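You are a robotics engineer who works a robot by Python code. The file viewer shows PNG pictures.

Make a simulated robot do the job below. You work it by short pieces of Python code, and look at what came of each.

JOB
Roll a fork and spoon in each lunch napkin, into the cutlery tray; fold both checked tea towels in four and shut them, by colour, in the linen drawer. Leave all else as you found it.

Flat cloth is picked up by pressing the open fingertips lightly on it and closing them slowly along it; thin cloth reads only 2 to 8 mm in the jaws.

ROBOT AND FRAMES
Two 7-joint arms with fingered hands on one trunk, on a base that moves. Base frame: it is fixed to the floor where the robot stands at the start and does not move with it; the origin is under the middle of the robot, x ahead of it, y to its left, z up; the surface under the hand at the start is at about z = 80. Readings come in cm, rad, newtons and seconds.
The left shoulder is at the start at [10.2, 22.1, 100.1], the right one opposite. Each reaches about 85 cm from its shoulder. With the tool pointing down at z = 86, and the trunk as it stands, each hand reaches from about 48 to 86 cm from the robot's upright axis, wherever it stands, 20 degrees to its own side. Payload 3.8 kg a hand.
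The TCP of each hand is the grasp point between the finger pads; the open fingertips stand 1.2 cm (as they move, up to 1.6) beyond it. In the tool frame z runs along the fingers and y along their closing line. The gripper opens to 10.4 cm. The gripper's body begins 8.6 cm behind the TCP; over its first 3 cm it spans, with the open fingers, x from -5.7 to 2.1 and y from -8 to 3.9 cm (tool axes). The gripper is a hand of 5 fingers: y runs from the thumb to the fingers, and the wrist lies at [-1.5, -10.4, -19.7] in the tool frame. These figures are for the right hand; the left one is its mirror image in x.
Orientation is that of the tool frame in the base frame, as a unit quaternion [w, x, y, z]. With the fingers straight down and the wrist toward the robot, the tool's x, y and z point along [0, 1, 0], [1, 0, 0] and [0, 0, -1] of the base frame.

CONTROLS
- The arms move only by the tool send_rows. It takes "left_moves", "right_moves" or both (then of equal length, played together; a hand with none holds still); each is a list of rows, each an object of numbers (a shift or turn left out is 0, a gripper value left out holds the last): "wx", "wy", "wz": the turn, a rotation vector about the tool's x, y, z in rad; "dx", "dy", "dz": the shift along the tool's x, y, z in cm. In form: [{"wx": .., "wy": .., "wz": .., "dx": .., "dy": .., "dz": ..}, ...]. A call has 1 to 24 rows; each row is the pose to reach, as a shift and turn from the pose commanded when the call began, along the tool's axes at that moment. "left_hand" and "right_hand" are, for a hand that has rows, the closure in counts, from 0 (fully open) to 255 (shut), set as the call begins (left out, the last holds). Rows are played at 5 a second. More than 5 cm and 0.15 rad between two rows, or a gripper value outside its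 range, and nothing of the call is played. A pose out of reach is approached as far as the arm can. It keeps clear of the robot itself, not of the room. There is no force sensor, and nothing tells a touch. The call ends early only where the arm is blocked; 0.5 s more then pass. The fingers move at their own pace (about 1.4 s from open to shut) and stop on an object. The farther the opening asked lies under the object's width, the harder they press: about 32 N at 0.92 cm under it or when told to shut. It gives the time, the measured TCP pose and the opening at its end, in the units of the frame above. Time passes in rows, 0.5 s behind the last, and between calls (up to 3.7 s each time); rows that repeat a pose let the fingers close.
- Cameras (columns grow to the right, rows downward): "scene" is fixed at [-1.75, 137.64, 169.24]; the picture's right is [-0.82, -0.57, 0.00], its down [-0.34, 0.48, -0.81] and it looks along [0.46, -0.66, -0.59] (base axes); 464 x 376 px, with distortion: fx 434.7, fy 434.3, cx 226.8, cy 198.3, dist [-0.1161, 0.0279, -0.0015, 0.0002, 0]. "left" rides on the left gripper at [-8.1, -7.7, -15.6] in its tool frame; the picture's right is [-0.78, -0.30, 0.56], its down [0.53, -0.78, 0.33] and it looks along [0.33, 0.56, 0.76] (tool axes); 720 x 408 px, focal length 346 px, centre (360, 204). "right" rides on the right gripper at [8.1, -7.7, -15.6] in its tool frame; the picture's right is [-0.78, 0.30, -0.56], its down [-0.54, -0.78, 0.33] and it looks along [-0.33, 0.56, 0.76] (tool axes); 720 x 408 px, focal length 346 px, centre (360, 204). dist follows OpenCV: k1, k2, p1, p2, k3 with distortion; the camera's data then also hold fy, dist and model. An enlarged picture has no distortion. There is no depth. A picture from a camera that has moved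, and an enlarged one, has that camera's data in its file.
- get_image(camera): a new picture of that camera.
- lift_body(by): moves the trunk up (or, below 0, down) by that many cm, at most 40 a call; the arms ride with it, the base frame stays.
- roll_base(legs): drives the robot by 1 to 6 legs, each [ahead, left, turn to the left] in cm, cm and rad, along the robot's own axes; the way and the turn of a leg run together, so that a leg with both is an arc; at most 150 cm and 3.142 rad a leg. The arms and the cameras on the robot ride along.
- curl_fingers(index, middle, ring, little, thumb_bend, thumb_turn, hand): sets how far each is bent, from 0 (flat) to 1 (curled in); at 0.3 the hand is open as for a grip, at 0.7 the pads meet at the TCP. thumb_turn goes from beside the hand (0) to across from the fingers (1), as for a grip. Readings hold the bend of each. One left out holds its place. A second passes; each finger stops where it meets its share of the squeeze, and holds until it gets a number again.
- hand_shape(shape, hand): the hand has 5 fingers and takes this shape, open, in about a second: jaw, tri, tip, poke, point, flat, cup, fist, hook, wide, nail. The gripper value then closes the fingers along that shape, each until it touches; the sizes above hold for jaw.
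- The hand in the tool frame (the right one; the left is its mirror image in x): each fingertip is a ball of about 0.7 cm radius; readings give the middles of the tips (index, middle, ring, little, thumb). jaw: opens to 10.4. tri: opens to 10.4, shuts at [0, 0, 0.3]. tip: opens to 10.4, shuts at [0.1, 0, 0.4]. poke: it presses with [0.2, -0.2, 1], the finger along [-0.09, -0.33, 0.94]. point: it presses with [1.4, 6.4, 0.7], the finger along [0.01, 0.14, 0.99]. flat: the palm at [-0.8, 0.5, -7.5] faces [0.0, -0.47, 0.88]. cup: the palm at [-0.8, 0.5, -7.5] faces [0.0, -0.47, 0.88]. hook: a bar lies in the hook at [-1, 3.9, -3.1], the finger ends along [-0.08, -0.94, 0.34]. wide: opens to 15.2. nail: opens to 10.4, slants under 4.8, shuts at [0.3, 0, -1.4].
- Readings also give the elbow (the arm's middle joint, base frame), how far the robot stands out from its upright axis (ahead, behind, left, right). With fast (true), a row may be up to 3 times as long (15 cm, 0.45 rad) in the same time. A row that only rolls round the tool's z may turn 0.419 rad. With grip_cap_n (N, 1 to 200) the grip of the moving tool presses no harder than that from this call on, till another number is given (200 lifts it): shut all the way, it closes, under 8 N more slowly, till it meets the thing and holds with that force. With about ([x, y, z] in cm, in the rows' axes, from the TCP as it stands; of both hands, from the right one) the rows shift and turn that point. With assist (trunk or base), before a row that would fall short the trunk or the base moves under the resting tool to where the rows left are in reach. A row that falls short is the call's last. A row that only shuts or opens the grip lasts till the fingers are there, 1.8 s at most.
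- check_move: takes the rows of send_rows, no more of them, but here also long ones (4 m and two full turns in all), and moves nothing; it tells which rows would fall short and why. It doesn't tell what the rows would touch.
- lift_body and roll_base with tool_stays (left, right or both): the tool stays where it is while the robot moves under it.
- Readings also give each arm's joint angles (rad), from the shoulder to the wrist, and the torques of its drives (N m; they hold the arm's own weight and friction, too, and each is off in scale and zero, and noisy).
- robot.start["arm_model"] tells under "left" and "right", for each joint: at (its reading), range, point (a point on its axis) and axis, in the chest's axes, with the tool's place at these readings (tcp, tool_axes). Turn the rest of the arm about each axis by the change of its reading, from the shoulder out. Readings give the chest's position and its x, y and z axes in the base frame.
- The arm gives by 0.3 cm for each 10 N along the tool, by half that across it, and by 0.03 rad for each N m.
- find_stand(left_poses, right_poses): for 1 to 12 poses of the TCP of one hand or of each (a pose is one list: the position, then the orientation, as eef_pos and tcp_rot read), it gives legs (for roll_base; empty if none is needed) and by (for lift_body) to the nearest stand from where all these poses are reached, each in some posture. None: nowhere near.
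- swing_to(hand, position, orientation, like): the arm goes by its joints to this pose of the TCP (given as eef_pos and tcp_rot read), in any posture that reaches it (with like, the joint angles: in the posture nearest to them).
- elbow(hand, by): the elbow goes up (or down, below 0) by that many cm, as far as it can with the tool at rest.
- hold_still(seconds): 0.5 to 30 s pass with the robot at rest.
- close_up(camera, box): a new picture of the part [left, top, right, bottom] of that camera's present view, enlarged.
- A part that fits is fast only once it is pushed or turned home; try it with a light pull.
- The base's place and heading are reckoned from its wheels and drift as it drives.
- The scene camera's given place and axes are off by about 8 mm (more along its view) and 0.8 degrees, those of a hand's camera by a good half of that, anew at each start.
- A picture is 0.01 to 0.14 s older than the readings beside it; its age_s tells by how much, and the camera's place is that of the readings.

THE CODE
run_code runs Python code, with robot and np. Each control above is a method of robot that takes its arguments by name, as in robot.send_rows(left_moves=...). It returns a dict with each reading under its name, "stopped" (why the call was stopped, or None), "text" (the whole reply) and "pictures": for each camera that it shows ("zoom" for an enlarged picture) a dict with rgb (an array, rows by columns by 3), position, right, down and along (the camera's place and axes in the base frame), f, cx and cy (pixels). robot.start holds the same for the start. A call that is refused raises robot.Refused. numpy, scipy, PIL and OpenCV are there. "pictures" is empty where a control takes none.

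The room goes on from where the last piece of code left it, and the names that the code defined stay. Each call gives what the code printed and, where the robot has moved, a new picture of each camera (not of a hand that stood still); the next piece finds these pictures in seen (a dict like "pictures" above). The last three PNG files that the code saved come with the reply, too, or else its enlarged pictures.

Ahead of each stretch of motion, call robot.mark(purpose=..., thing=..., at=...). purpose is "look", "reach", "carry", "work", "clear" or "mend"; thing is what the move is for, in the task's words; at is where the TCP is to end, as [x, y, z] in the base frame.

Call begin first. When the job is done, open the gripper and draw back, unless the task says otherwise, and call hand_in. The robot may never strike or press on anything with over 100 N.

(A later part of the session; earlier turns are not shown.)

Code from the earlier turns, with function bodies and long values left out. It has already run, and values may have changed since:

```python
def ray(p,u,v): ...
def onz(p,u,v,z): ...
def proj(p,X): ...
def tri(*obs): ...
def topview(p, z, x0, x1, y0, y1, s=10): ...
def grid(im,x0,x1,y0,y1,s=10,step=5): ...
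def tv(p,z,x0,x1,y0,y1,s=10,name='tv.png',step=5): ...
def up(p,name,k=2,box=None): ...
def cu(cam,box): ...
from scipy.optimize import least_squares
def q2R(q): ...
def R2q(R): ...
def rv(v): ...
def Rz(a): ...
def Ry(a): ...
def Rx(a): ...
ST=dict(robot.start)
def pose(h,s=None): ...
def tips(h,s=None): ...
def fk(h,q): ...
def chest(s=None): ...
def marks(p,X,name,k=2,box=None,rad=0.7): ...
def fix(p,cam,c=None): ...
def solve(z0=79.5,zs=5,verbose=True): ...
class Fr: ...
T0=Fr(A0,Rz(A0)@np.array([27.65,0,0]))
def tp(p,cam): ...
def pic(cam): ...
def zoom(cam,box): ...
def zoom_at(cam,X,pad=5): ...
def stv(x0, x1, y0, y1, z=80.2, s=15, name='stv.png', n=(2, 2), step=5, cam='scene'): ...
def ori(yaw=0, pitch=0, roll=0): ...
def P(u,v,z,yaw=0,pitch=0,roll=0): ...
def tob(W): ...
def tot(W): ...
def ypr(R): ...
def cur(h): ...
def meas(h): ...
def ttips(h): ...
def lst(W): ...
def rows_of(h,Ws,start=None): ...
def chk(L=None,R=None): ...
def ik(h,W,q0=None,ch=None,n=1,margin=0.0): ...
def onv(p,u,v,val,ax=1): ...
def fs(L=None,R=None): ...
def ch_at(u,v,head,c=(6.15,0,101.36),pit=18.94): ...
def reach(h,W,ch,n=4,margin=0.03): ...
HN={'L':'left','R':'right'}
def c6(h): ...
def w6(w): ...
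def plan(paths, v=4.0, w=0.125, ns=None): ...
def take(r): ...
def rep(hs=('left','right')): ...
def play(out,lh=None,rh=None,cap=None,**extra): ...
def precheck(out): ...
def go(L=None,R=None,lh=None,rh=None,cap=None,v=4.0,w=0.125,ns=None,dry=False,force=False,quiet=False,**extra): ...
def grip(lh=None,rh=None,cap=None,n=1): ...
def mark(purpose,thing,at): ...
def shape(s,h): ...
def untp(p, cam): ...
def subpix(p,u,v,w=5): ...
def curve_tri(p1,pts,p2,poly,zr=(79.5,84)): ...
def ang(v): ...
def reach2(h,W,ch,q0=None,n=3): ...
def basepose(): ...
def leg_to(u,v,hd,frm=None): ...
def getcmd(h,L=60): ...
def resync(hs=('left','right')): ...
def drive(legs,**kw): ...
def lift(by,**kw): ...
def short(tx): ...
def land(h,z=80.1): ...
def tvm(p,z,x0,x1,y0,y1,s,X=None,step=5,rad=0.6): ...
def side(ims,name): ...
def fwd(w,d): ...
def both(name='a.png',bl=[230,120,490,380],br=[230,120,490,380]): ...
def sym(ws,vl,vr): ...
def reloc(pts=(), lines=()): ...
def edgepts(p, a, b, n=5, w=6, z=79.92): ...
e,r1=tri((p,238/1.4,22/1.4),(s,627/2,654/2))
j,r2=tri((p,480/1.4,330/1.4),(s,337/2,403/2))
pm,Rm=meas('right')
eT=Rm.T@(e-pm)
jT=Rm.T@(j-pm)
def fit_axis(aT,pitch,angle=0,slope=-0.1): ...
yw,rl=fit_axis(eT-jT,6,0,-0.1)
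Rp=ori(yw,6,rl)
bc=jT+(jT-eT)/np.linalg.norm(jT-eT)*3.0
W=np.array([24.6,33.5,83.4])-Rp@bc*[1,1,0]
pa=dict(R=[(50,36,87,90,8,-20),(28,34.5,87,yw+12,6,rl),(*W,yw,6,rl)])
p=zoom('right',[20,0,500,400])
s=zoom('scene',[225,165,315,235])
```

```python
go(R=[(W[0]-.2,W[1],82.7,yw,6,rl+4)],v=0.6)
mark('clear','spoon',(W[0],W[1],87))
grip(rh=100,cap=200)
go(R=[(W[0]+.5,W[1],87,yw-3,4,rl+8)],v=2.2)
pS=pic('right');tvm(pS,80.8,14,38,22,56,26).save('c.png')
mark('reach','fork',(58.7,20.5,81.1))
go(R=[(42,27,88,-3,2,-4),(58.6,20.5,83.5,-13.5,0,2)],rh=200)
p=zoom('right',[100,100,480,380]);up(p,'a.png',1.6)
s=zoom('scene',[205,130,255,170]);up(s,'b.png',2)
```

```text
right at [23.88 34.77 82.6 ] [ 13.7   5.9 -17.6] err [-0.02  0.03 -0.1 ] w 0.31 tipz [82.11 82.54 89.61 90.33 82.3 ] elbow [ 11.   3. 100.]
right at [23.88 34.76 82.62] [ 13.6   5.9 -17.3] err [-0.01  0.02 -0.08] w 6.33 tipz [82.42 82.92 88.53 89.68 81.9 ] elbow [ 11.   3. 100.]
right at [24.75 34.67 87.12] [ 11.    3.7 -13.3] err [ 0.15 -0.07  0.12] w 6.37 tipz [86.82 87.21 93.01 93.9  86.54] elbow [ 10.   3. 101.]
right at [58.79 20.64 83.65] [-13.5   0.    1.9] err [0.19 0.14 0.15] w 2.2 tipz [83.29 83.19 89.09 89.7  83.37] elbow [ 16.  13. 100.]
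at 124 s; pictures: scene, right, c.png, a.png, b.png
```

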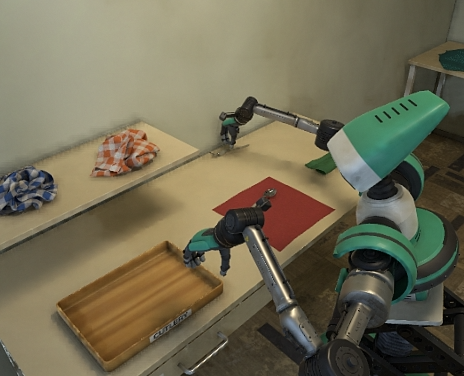

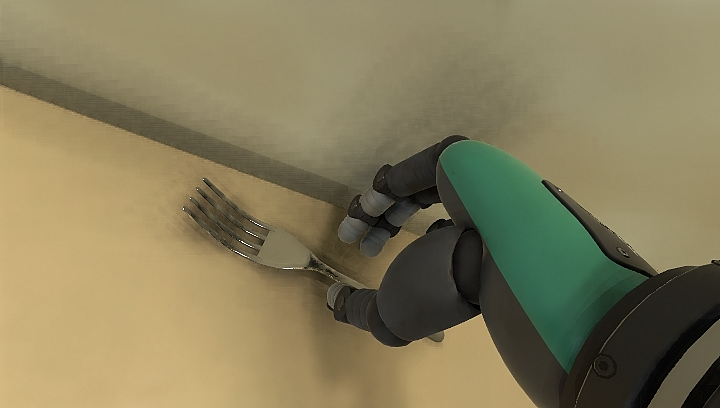

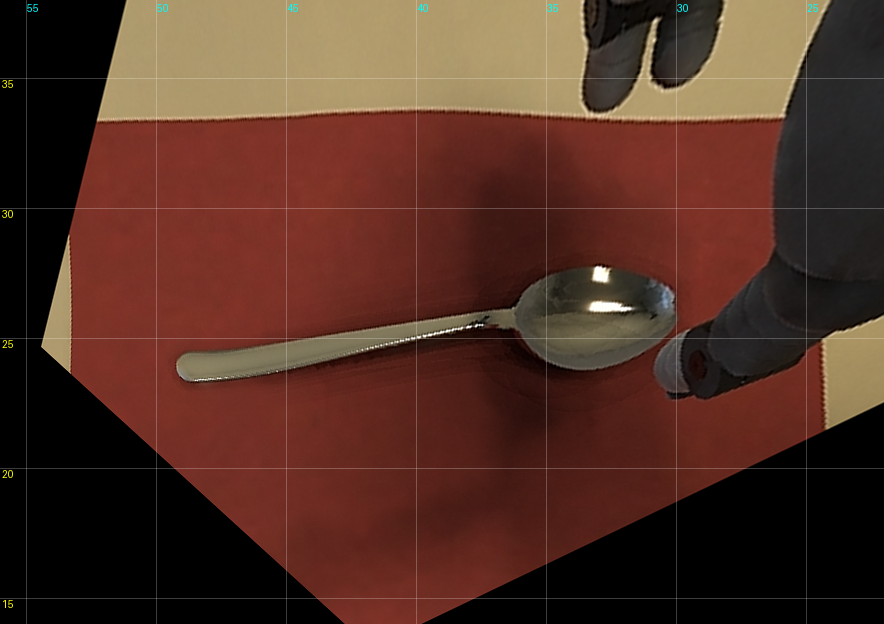

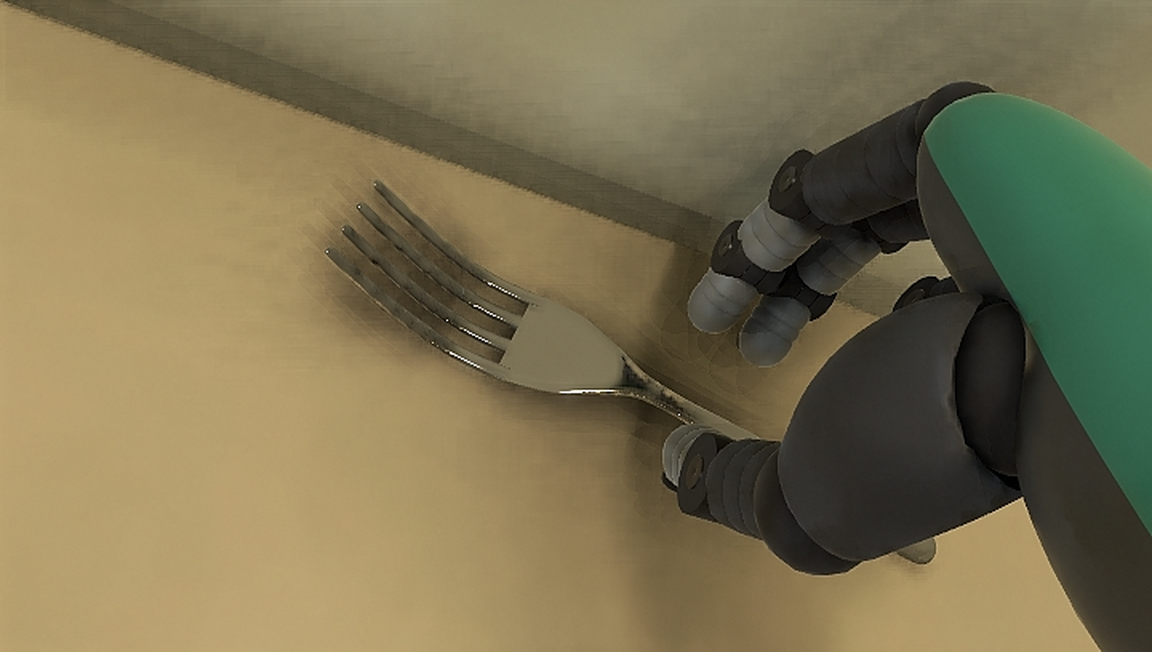

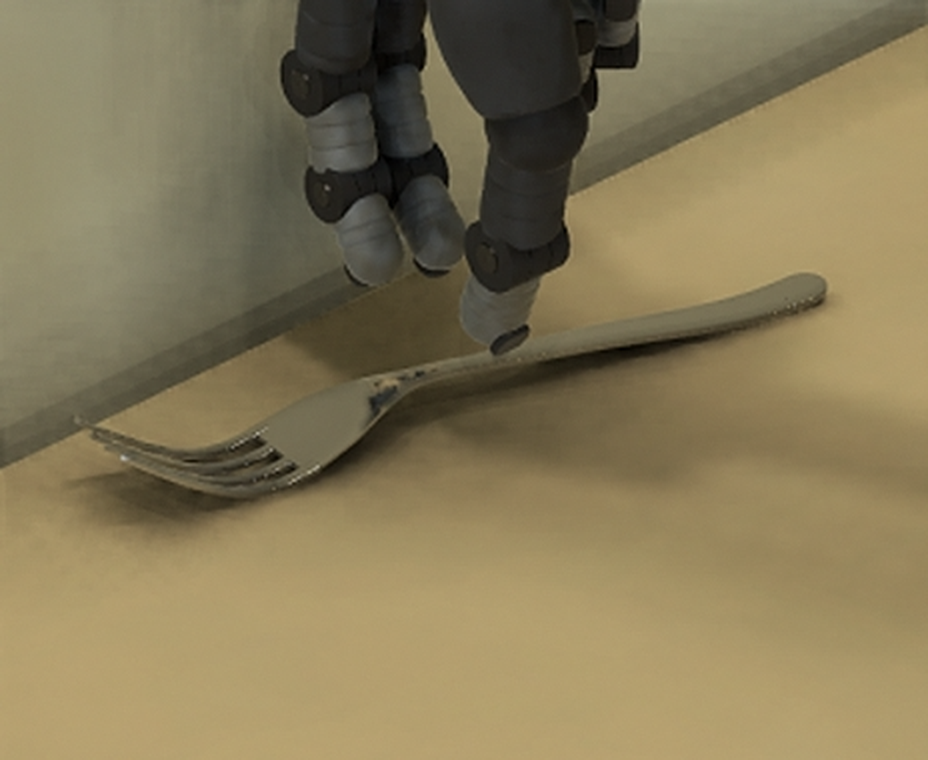

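```python
n_,r1=tri((p,648/1.6,386/1.6),(s,412/2,377/2));e,r2=tri((p,920/1.6,548/1.6),(s,810/2,288/2));print(n_,r1,e,r2)
d=(n_-e);d[2]=0;L_=np.linalg.norm(d);d/=L_;print(L_,ang(d))
g=n_-d*0.75;print(g)
yw=ang(d)
go(R=[(g[0]+0.03,g[1]+0.03,81.1,yw,0,2)],v=1.0)
grip(rh=255,cap=8)
print(ST['right_fingertips'])
mark('carry','fork',(23.5,41,82.6))
go(R=[(g[0]-0.2,g[1],83.3,yw,-3,2)],v=0.7)
print(ST['right_fingertips'])
p=zoom('right',[100,100,480,380]);up(p,'a.png',1.6)
s=zoom('scene',[205,130,255,170]);up(s,'b.png',2)
```

```text
[59.17 21.25 80.84] [0.09, 0.09] [56.78 10.49 79.83] [0.07, 0.07]
11.021385440930226 -12.490172622110139
[59.   20.52 80.84]
right at [59.24 20.6  81.08] [-12.3  -0.1   2. ] err [ 0.21  0.06 -0.02] w 2.19 tipz [80.72 80.62 86.52 87.12 80.8 ] elbow [17. 14. 99.]
right at [59.19 20.62 81.11] [-12.3  -0.2   1.9] err [0.16 0.07 0.01] w 0.76 tipz [80.7  80.67 86.56 87.16 80.86] elbow [17. 14. 99.]
[[0.86, 1.2, 0.43], [-0.88, 1.01, 0.41], [-2.47, -0.75, -5.53], [-3.65, -0.77, -6.17], [-0.07, -1.28, 0.25]]
right at [58.88 20.63 83.32] [-12.4  -3.1   2.2] err [0.08 0.11 0.02] w 0.19 tipz [82.86 82.81 89.55 90.06 83.08] elbow [ 17.  15. 100.]
[[0.78, 0.83, 0.45], [-0.79, 0.81, 0.44], [-2.44, -0.57, -6.31], [-3.65, -0.66, -6.86], [0.02, -0.86, 0.29]]
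at 127 s; pictures: scene, right, a.png, b.png
```

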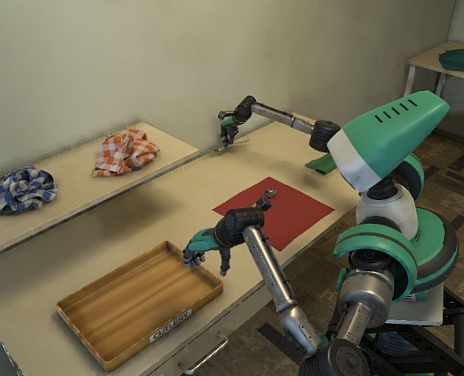

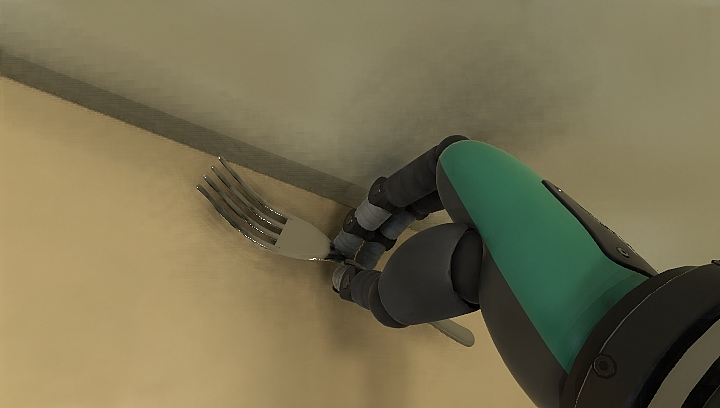

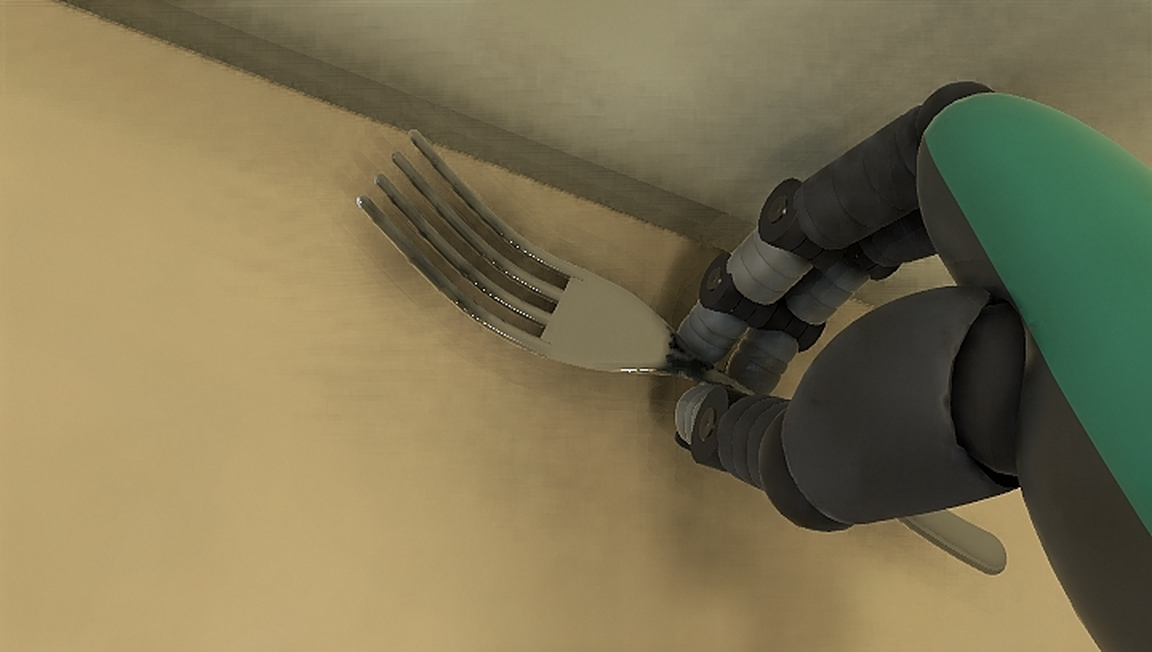

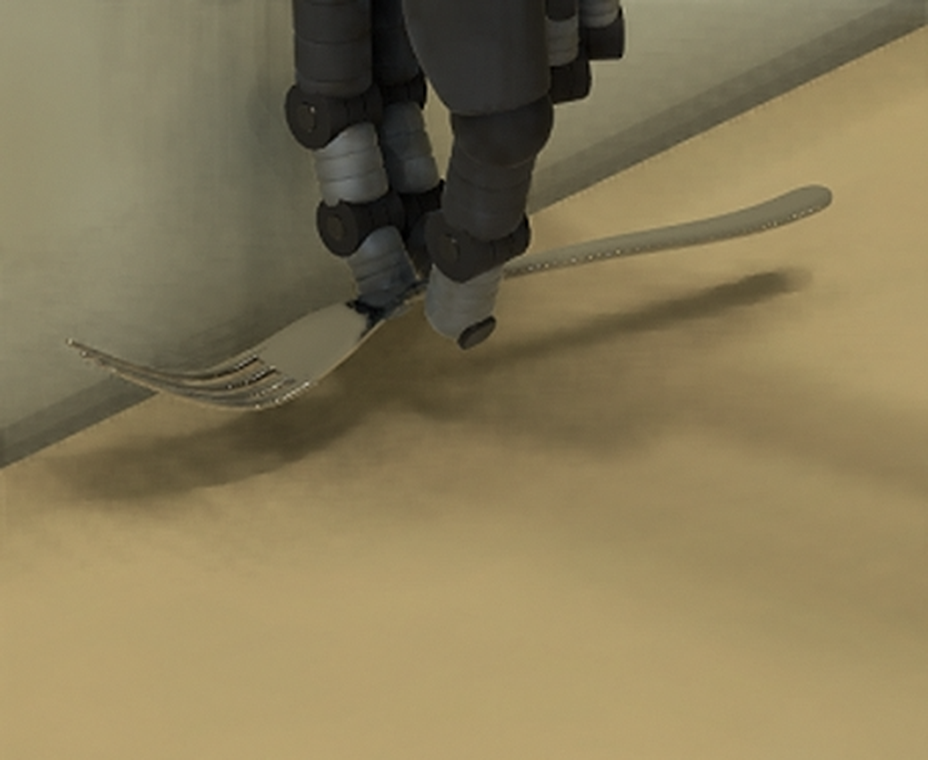

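```python
e=tri((p,995/1.6,560/1.6),(s,820/2,195/2))[0];t1=tri((p,360/1.6,202/1.6),(s,97/2,365/2))[0];t2=tri((p,412/1.6,133/1.6),(s,70/2,342/2))[0]
pm,Rm=meas('right');eT=Rm.T@(e-pm);tT=Rm.T@((t1+t2)/2-pm);print(e,t1,t2,eT,tT)
yw=min((abs(ang(ori(y,0,-4)@(tT-eT))-8.5),y) for y in np.arange(-20,20,.25))[1];print(yw)
W=np.array([23.1,40.9,82.5]);print(W+ori(yw,0,-4)@eT,W+ori(yw,0,-4)@tT)
go(R=[(55,23,86,-10,-2,1),(25,39.5,86.2,yw,0,-3),(23.1,40.9,83.8,yw,0,-4)],v=[2.5,3.5,1.5])
print(ST['right_fingertips'])
p=zoom('right',[60,100,500,380]);up(p,'a.png',1.6)
s=zoom('scene',[225,165,315,235]);up(s,'b.png',2)
```

```text
[56.69 10.3  82.22] [60.24 29.61 83.99] [61.99 29.06 83.77] [-10.6    0.14   0.69] [ 9.    0.27 -0.23]
9.0
[24.9  30.43 82.55] [21.96 49.83 82.1 ]
right at [23.21 40.91 83.99] [ 8.9 -0.1 -3.9] err [0.11 0.01 0.19] w 0.0 tipz [83.48 83.73 90.37 91.01 83.78] elbow [ 13.   7. 100.]
[[0.87, 0.65, 0.45], [-0.86, 0.39, 0.32], [-2.46, -0.61, -6.23], [-3.75, -0.72, -6.78], [0.08, -0.51, 0.21]]
at 131 s; pictures: scene, right, a.png, b.png
```

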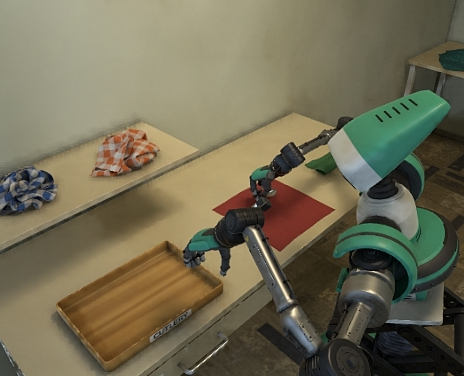

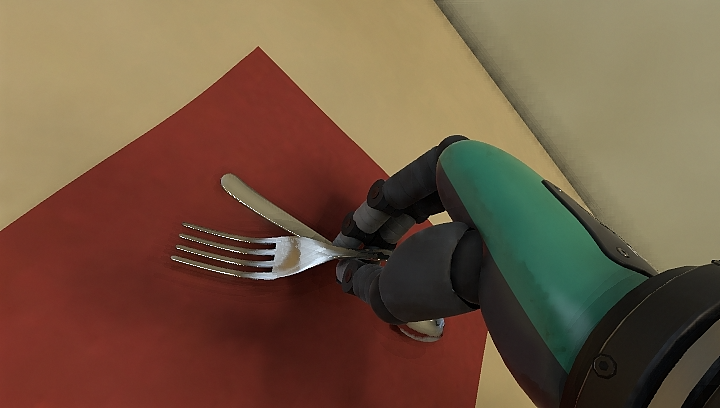

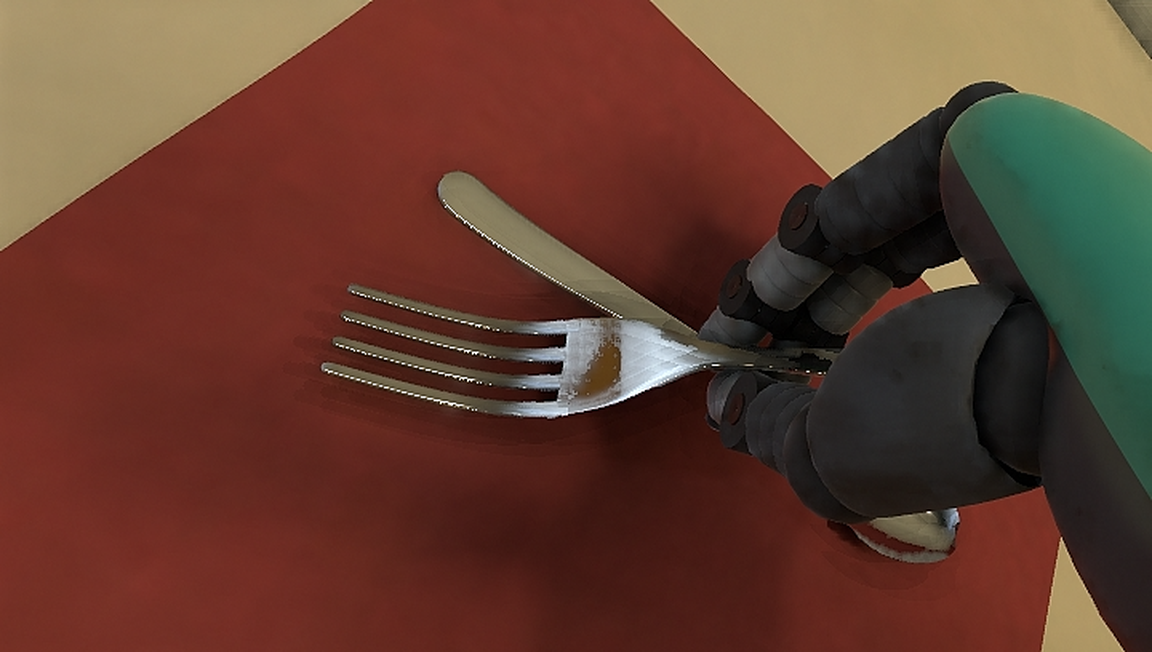

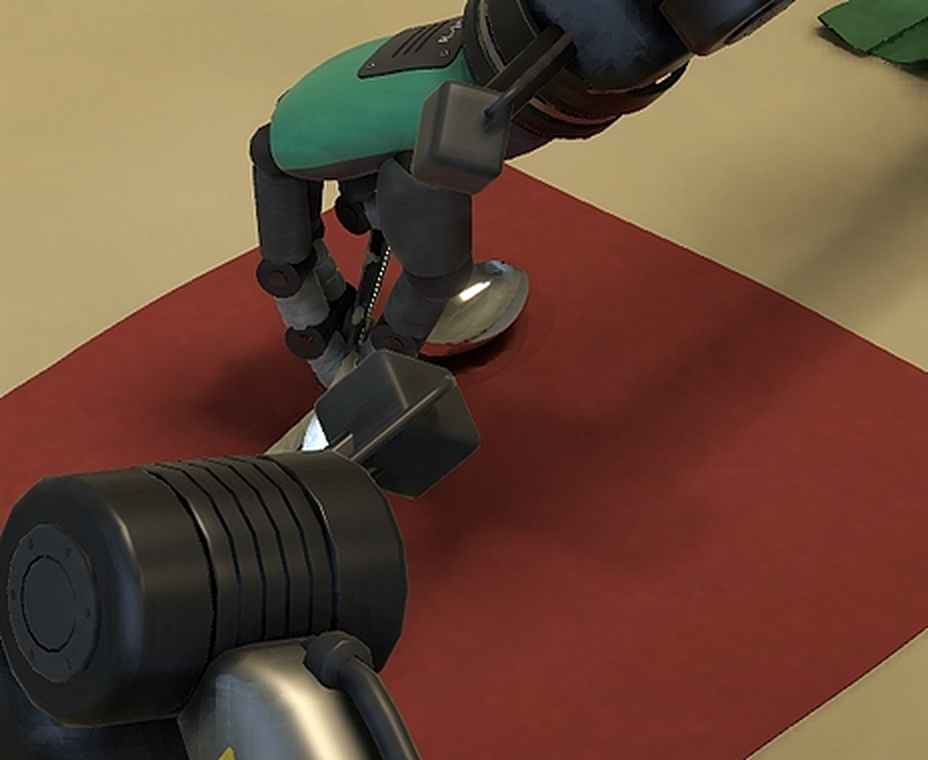

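```python
print('tips',[onz(p,337/1.6,328/1.6,z) for z in (80.3,81,82)],'root',[onz(p,565/1.6,368/1.6,z) for z in (80.4,81,82)],'spoon end',onz(p,450/1.6,185/1.6,80.5))
print(np.linalg.norm(onz(p,350/1.6,289/1.6,80.5)-onz(p,323/1.6,368/1.6,80.5)))
print(ttips('right'))
print('bowl',onz(s,480/2,305/2,81.5))
```

```text
tips [array([19.6 , 48.73, 80.3 ]), array([19.39, 48.73, 81.  ]), array([19.09, 48.74, 82.  ])] root [array([22.16, 44.04, 80.4 ]), array([21.9 , 44.19, 81.  ]), array([21.46, 44.45, 82.  ])] spoon end [23.92 49.14 80.5 ]
1.8195066409099272
[[23.72 41.84 83.48]
 [23.73 40.1  83.73]
 [22.93 38.81 90.37]
 [23.02 37.56 91.01]
 [22.7  40.9  83.78]]
bowl [24.63 33.3  81.5 ]
at 131 s; pictures: none, as the robot has not moved
```

```python
go(R=[(22.1,40.3,81.75,6,0,-4)],v=0.7)
mark('clear','fork',(22,41,85))
grip(rh=190,cap=200)
go(R=[(21.8,41.5,85.5,3,0,0)],v=2)
p=zoom('right',[60,100,500,400]);up(p,'a.png',1.6)
tvm(pic('right'),80.8,14,38,22,56,26).save('c.png')
```

```text
right at [22.07 40.29 81.83] [ 6.1 -0.2 -3.9] err [-0.03 -0.01  0.08] w 0.0 tipz [81.32 81.57 88.21 88.85 81.67] elbow [13.  6. 99.]
right at [22.07 40.3  81.84] [ 6.1 -0.2 -3.9] err [-0.03  0.    0.09] w 2.8 tipz [81.39 81.5  87.6  88.28 81.57] elbow [ 13.   6. 100.]
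right at [21.93 41.45 85.62] [ 3.1  0.1 -0.1] err [ 0.13 -0.05  0.12] w 2.81 tipz [85.23 85.22 91.12 91.82 85.34] elbow [ 14.   7. 100.]
at 135 s; pictures: scene, right, a.png, c.png
```

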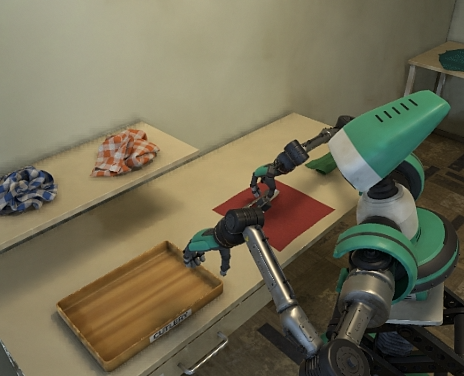

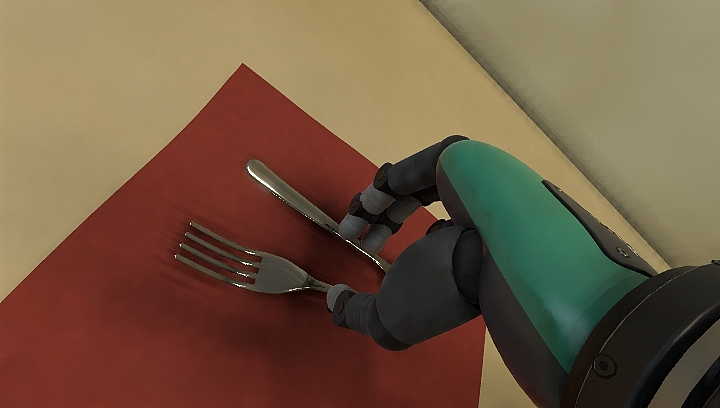

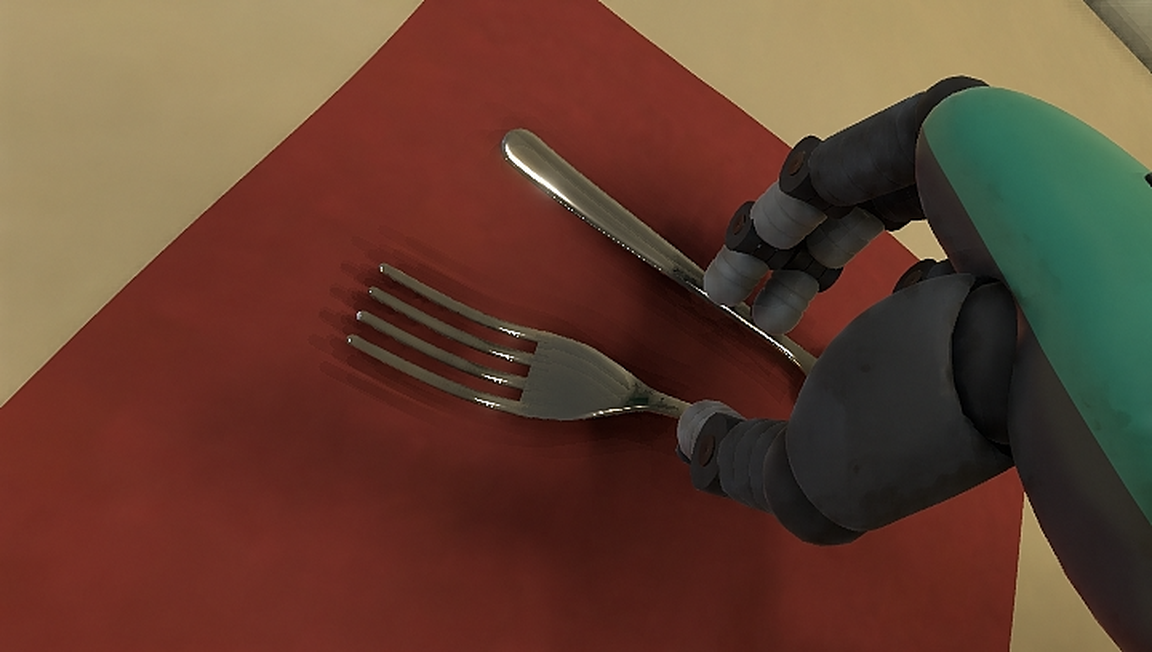

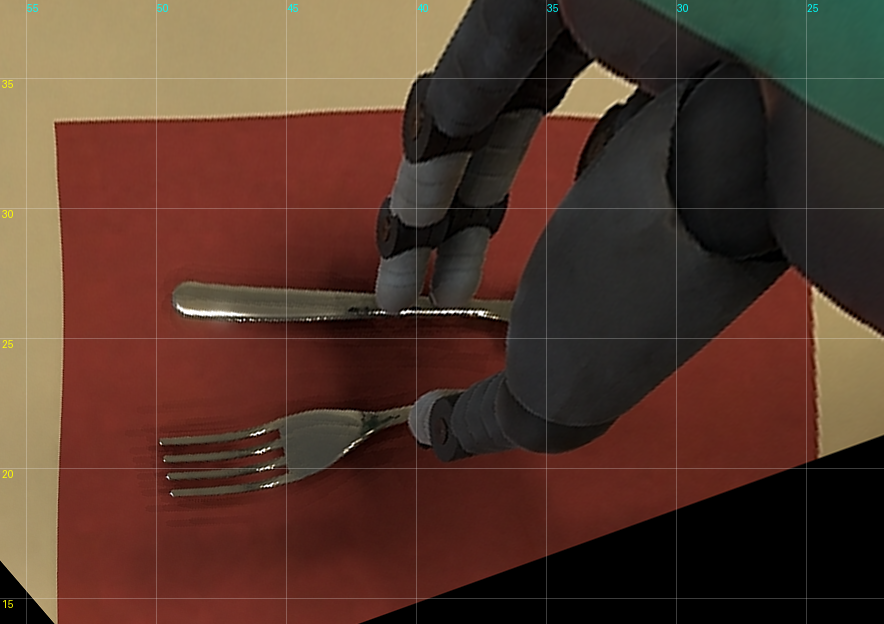

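```python
mark('mend','fork and spoon',(23.95,41,81.5))
go(R=[(23.8,41.0,84.5,3,0,0)],rh=85,ns=[2])
go(R=[(23.95,40.9,81.5,3,0,0)],v=1.2)
go(R=[(23.95,40.9,81.5,3,0,0)],rh=192,cap=7,ns=[9])
p=zoom('right',[60,100,500,400]);up(p,'a.png',1.6)
tvm(pic('right'),80.8,14,38,22,56,26).save('c.png')
```

```text
right at [23.98 40.92 84.54] [ 3.2  0.1 -0.1] err [ 0.18 -0.08  0.04] w 6.61 tipz [84.16 84.16 90.04 90.74 84.26] elbow [ 12.   6. 100.]
right at [24.12 40.96 81.53] [ 3.2  0.1 -0.1] err [0.17 0.06 0.03] w 6.72 tipz [81.15 81.15 87.03 87.73 81.24] elbow [13.  6. 99.]
right at [24.11 40.96 81.54] [ 3.2  0.1 -0.1] err [0.16 0.06 0.04] w 2.57 tipz [81.15 81.11 87.04 87.73 81.26] elbow [13.  6. 99.]
at 139 s; pictures: scene, right, a.png, c.png
```

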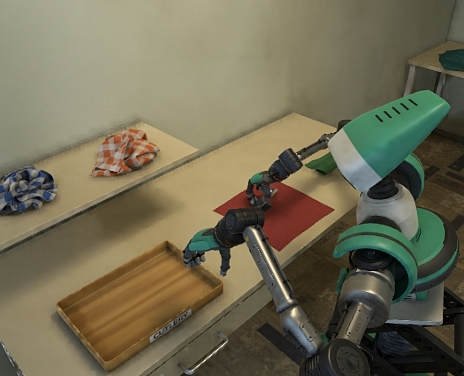

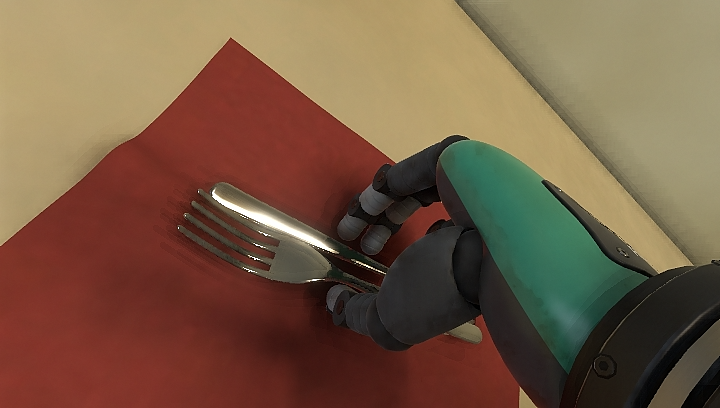

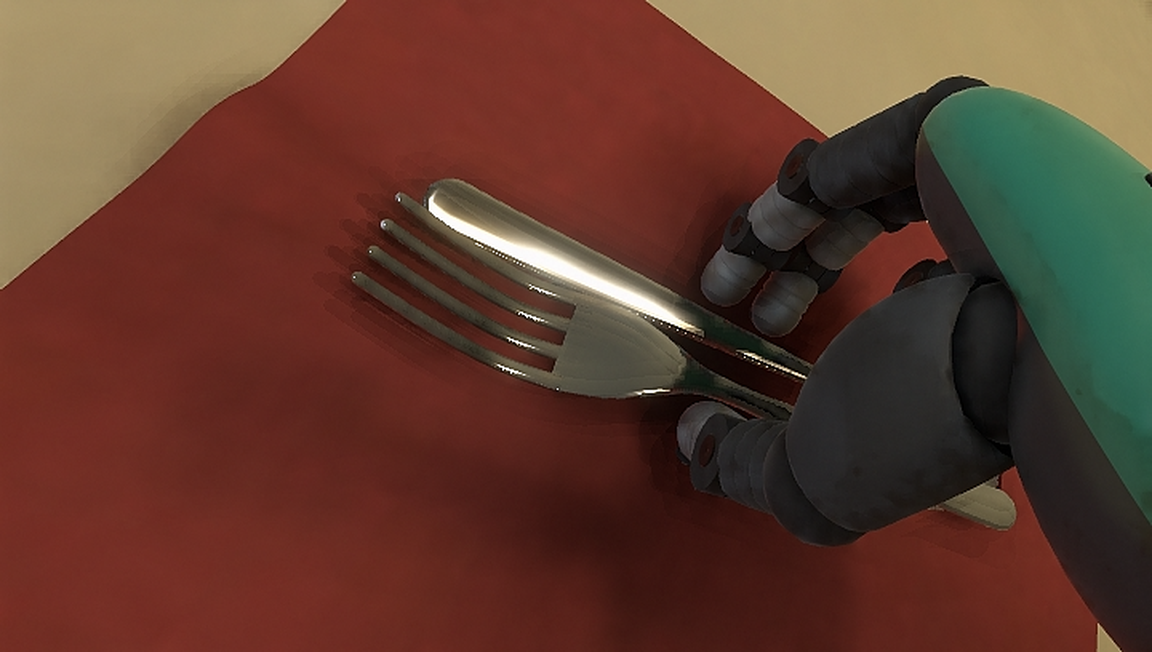

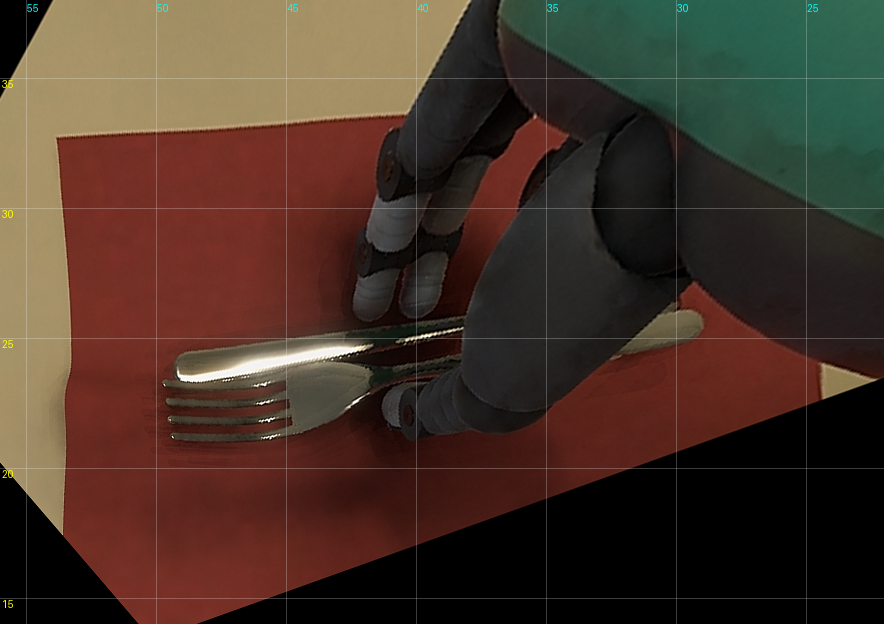

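```python
mark('clear','fork and spoon',(24,40,88))
go(R=[(24,40.9,84,3,0,0),(25,40,89,25,0,0)],rh=178,cap=200,v=[1.5,3])
mark('reach','red napkin',(32.5,27,81))
drive([leg_to(-38.0,39,0)])
pl=pic('left');pr=pic('right')
side([tvm(pl,80.07,-3,40,40,85,13),tvm(pr,80.07,-3,40,5,50,13)],'a.png')
```

```text
right at [25.1  39.97 89.24] [25.  -0.1  0.2] err [ 0.1  -0.03  0.24] w 3.03 tipz [88.79 88.82 94.73 95.42 88.98] elbow [ 10.   3. 101.]
stopped None base [-38.14  39.33   0.12] t 142.7
left at [ 8.68 68.18 95.04] [-14.9  -0.    0. ] err [ 0.01  0.07 -0.08] w 5.25 tipz [94.63 94.64 95.05 96.18 94.72] elbow [-25.  91. 102.]
right at [13.25 19.58 89.25] [ 2.4 -0.1  0.2] err [ 0.   -0.02  0.04] w 3.03 tipz [88.8  88.83 94.74 95.43 88.98] elbow [-15.  -9. 101.]
at 143 s; pictures: scene, right, left, a.png
```

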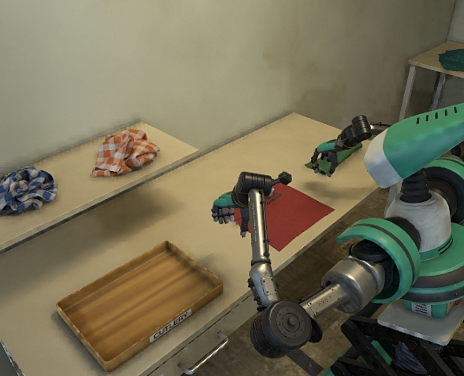

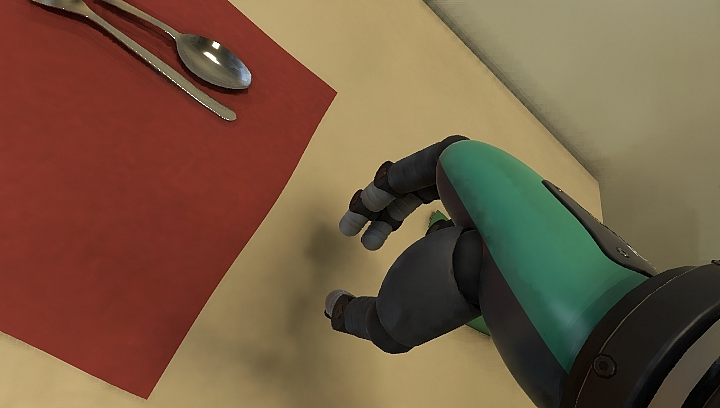

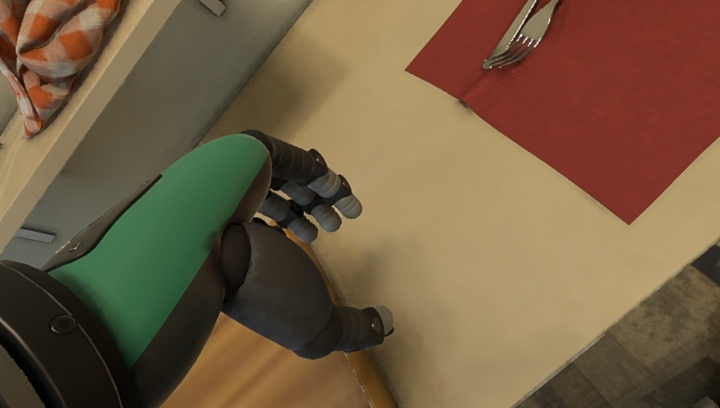

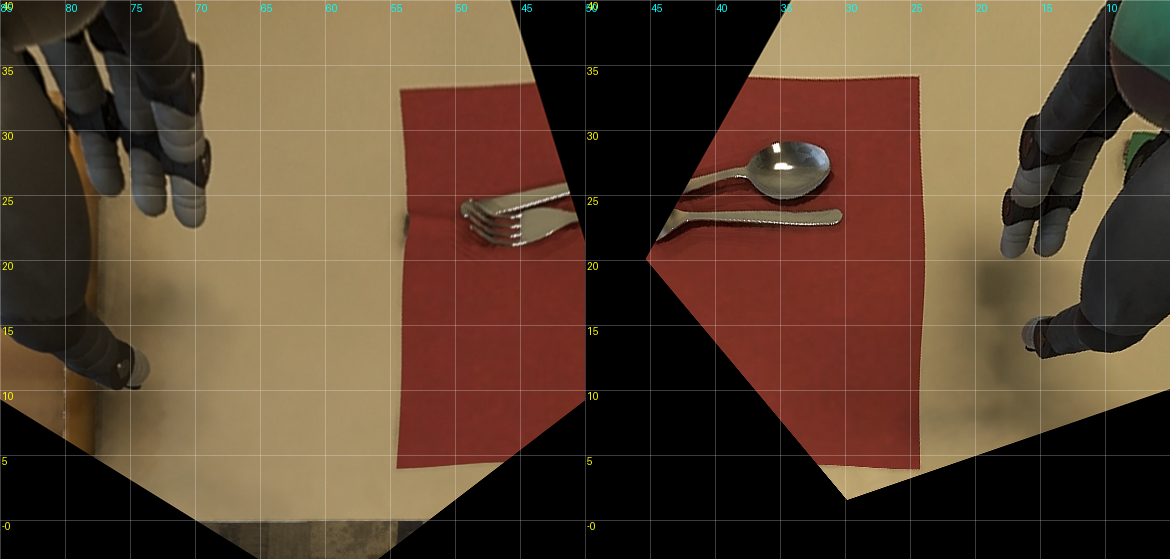

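```python
NL=onz(pl,*subpix(pl,629,225),80.07);NR=onz(pr,*subpix(pr,147,398),80.07)
E=edgepts(pl,(700,253),(530,394),n=3,w=4);print(NL,NR,np.array(E))
reloc(pts=[(NL,T0.t([41.16,47.37,80])),(NR,T0.t([35.32,17.77,80]))],lines=[(e,0,0.0) for e in E])
pl=pic('left');pr=pic('right')
FL=onz(pl,*subpix(pl,405,70),80.07);FR=onz(pr,*subpix(pr,337,93),80.07);print(FL,FR)
gl=(FL[0]-1.55,FL[1]-1.9);gr=(FR[0]-1.55,FR[1]+1.9)
go(L=[(22,60,88,-55,0,0),(*gl,83,-85,0.5,0)],R=[(23,23,87,50,0,0),(*gr,83,85,0.5,0)],lh=152,rh=152)
side([tvm(pic('left'),80.07,18,38,40,60,28,land('left')),tvm(pic('right'),80.07,18,38,18,38,28,land('right'))],'a.png')
```

```text
[ 3.97 54.47 80.07] [ 3.9  24.23 80.07] [[-0.07 53.44 79.92]
 [-0.04 60.36 79.92]
 [-0.21 68.11 79.92]]
shift [-0.11  0.21 -0.47] res [ 0.16  0.03 -0.02 -0.03 -0.07  0.02 -0.09]
base [-38.26  39.54  -0.35]
[33.08 53.8  80.07] [33.84 23.9  80.07]
left at [31.12 52.21 83.33] [-84.7   0.6   0.4] err [-0.4   0.3   0.33] w 4.23 tipz [82.92 82.9  83.42 84.59 82.98] elbow [ 0. 71. 97.]
right at [32.04 26.07 83.26] [85.1  0.6 -0. ] err [-0.25  0.28  0.26] w 3.92 tipz [82.92 82.87 88.75 89.44 82.93] elbow [ 0. 10. 99.]
at 146 s; pictures: scene, right, left, a.png
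```

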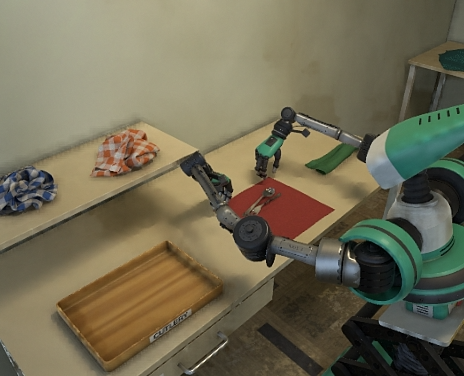

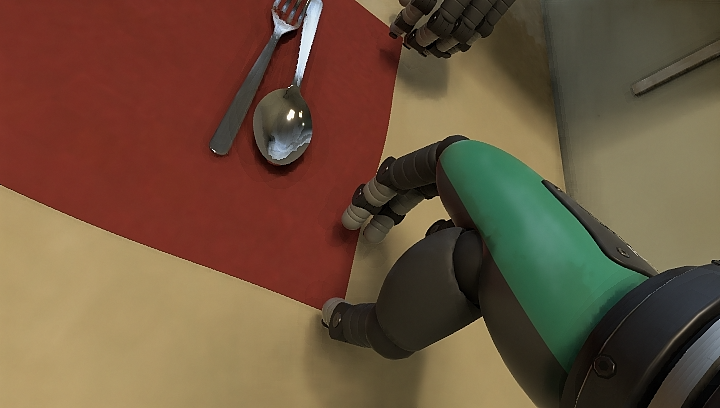

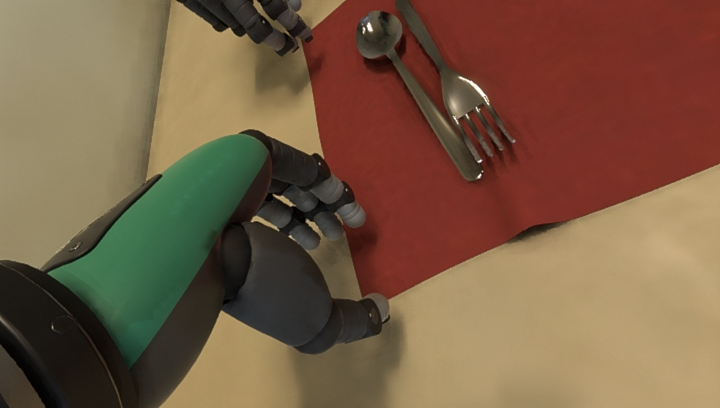

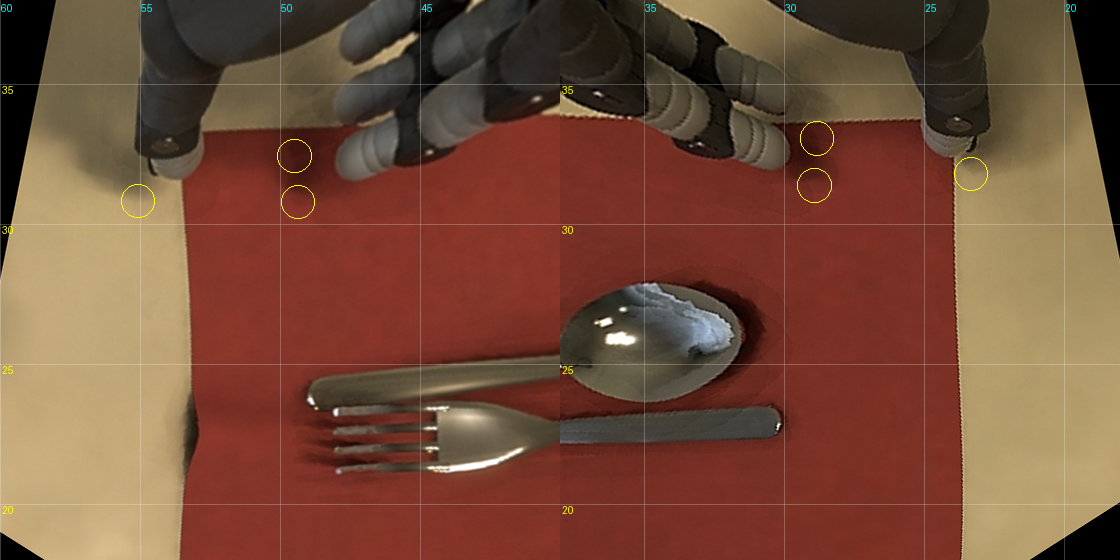

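```python
resync();print(c6('left'),c6('right'))
def pinch(L=None,R=None,z=80.88,c1=197,d1=1.1,d2=1.2,cap2=14,pre=True,shots=True,n1=4):
    hs={k:w6(x) for k,x in (('L',L),('R',R)) if x is not None}
    def at(d,dp=0):
        o={}
        for k,w in hs.items():
            a=fwd(w,d);a[4]+=dp;o[k]=[a]
        return o
    hk=lambda c:{('lh' if k=='L' else 'rh'):c for k in hs}
    if pre: go(**at(0),v=0.9)
    go(**at(d1,0.3),**hk(c1),cap=7,ns=[n1])
    if shots: both('a.png')
    go(**at(d2,0.3),**hk(255),cap=cap2,ns=[4])
    if shots: both('b.png',[270,180,450,360],[270,180,450,360])
    for k in hs: print(ST[HN[k]+'_fingertips'])
pinch(L=(31.65,51.4,80.9,-85,0.5,0),R=(32.3,25.9,80.85,85,0.5,0))
```

```text
[ 31.57  51.88  82.98 -85.01   0.48   0.01] [32.33 25.81 82.98 84.98  0.53 -0.02]
left at [31.45 51.55 81.07] [-84.7   0.4   0.2] err [-0.2   0.15  0.17] w 4.26 tipz [80.66 80.78 81.14 82.31 80.73] elbow [ 1. 70. 96.]
right at [32.04 25.95 81.23] [85.   0.6 -0.2] err [-0.26  0.05  0.38] w 3.96 tipz [80.89 80.84 86.73 87.42 80.88] elbow [ 1.  9. 98.]
left at [31.46 50.72 81.09] [-84.9   1.1   0.3] err [-0.29  0.42  0.19] w 1.88 tipz [80.88 80.7  81.11 82.34 81.  ] elbow [ 1. 70. 96.]
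right at [32.42 27.21 81.24] [85.1  0.7 -0.3] err [0.03 0.21 0.39] w 1.86 tipz [81.01 80.96 87.08 87.71 80.96] elbow [ 1. 11. 98.]
left at [31.55 50.62 81.16] [-84.9   1.1   0.3] err [-0.2   0.41  0.26] w 0.79 tipz [80.9  81.05 81.07 82.46 81.16] elbow [ 1. 69. 96.]
right at [32.36 27.3  81.06] [85.   0.7 -0.4] err [-0.04  0.2   0.21] w 0.72 tipz [80.72 80.85 87.58 88.08 81.  ] elbow [ 1. 11. 98.]
[[-0.62, 0.66, 0.27], [1.15, 0.84, 0.13], [2.81, 0.64, 0.12], [4.31, 0.77, -1.26], [-0.11, -0.51, -0.01]]
[[0.83, 0.68, 0.34], [-0.87, 0.6, 0.22], [-2.48, -0.46, -6.51], [-3.73, -0.54, -7.0], [0.17, -0.56, 0.05]]
at 150 s; pictures: scene, right, left, a.png, b.png
```

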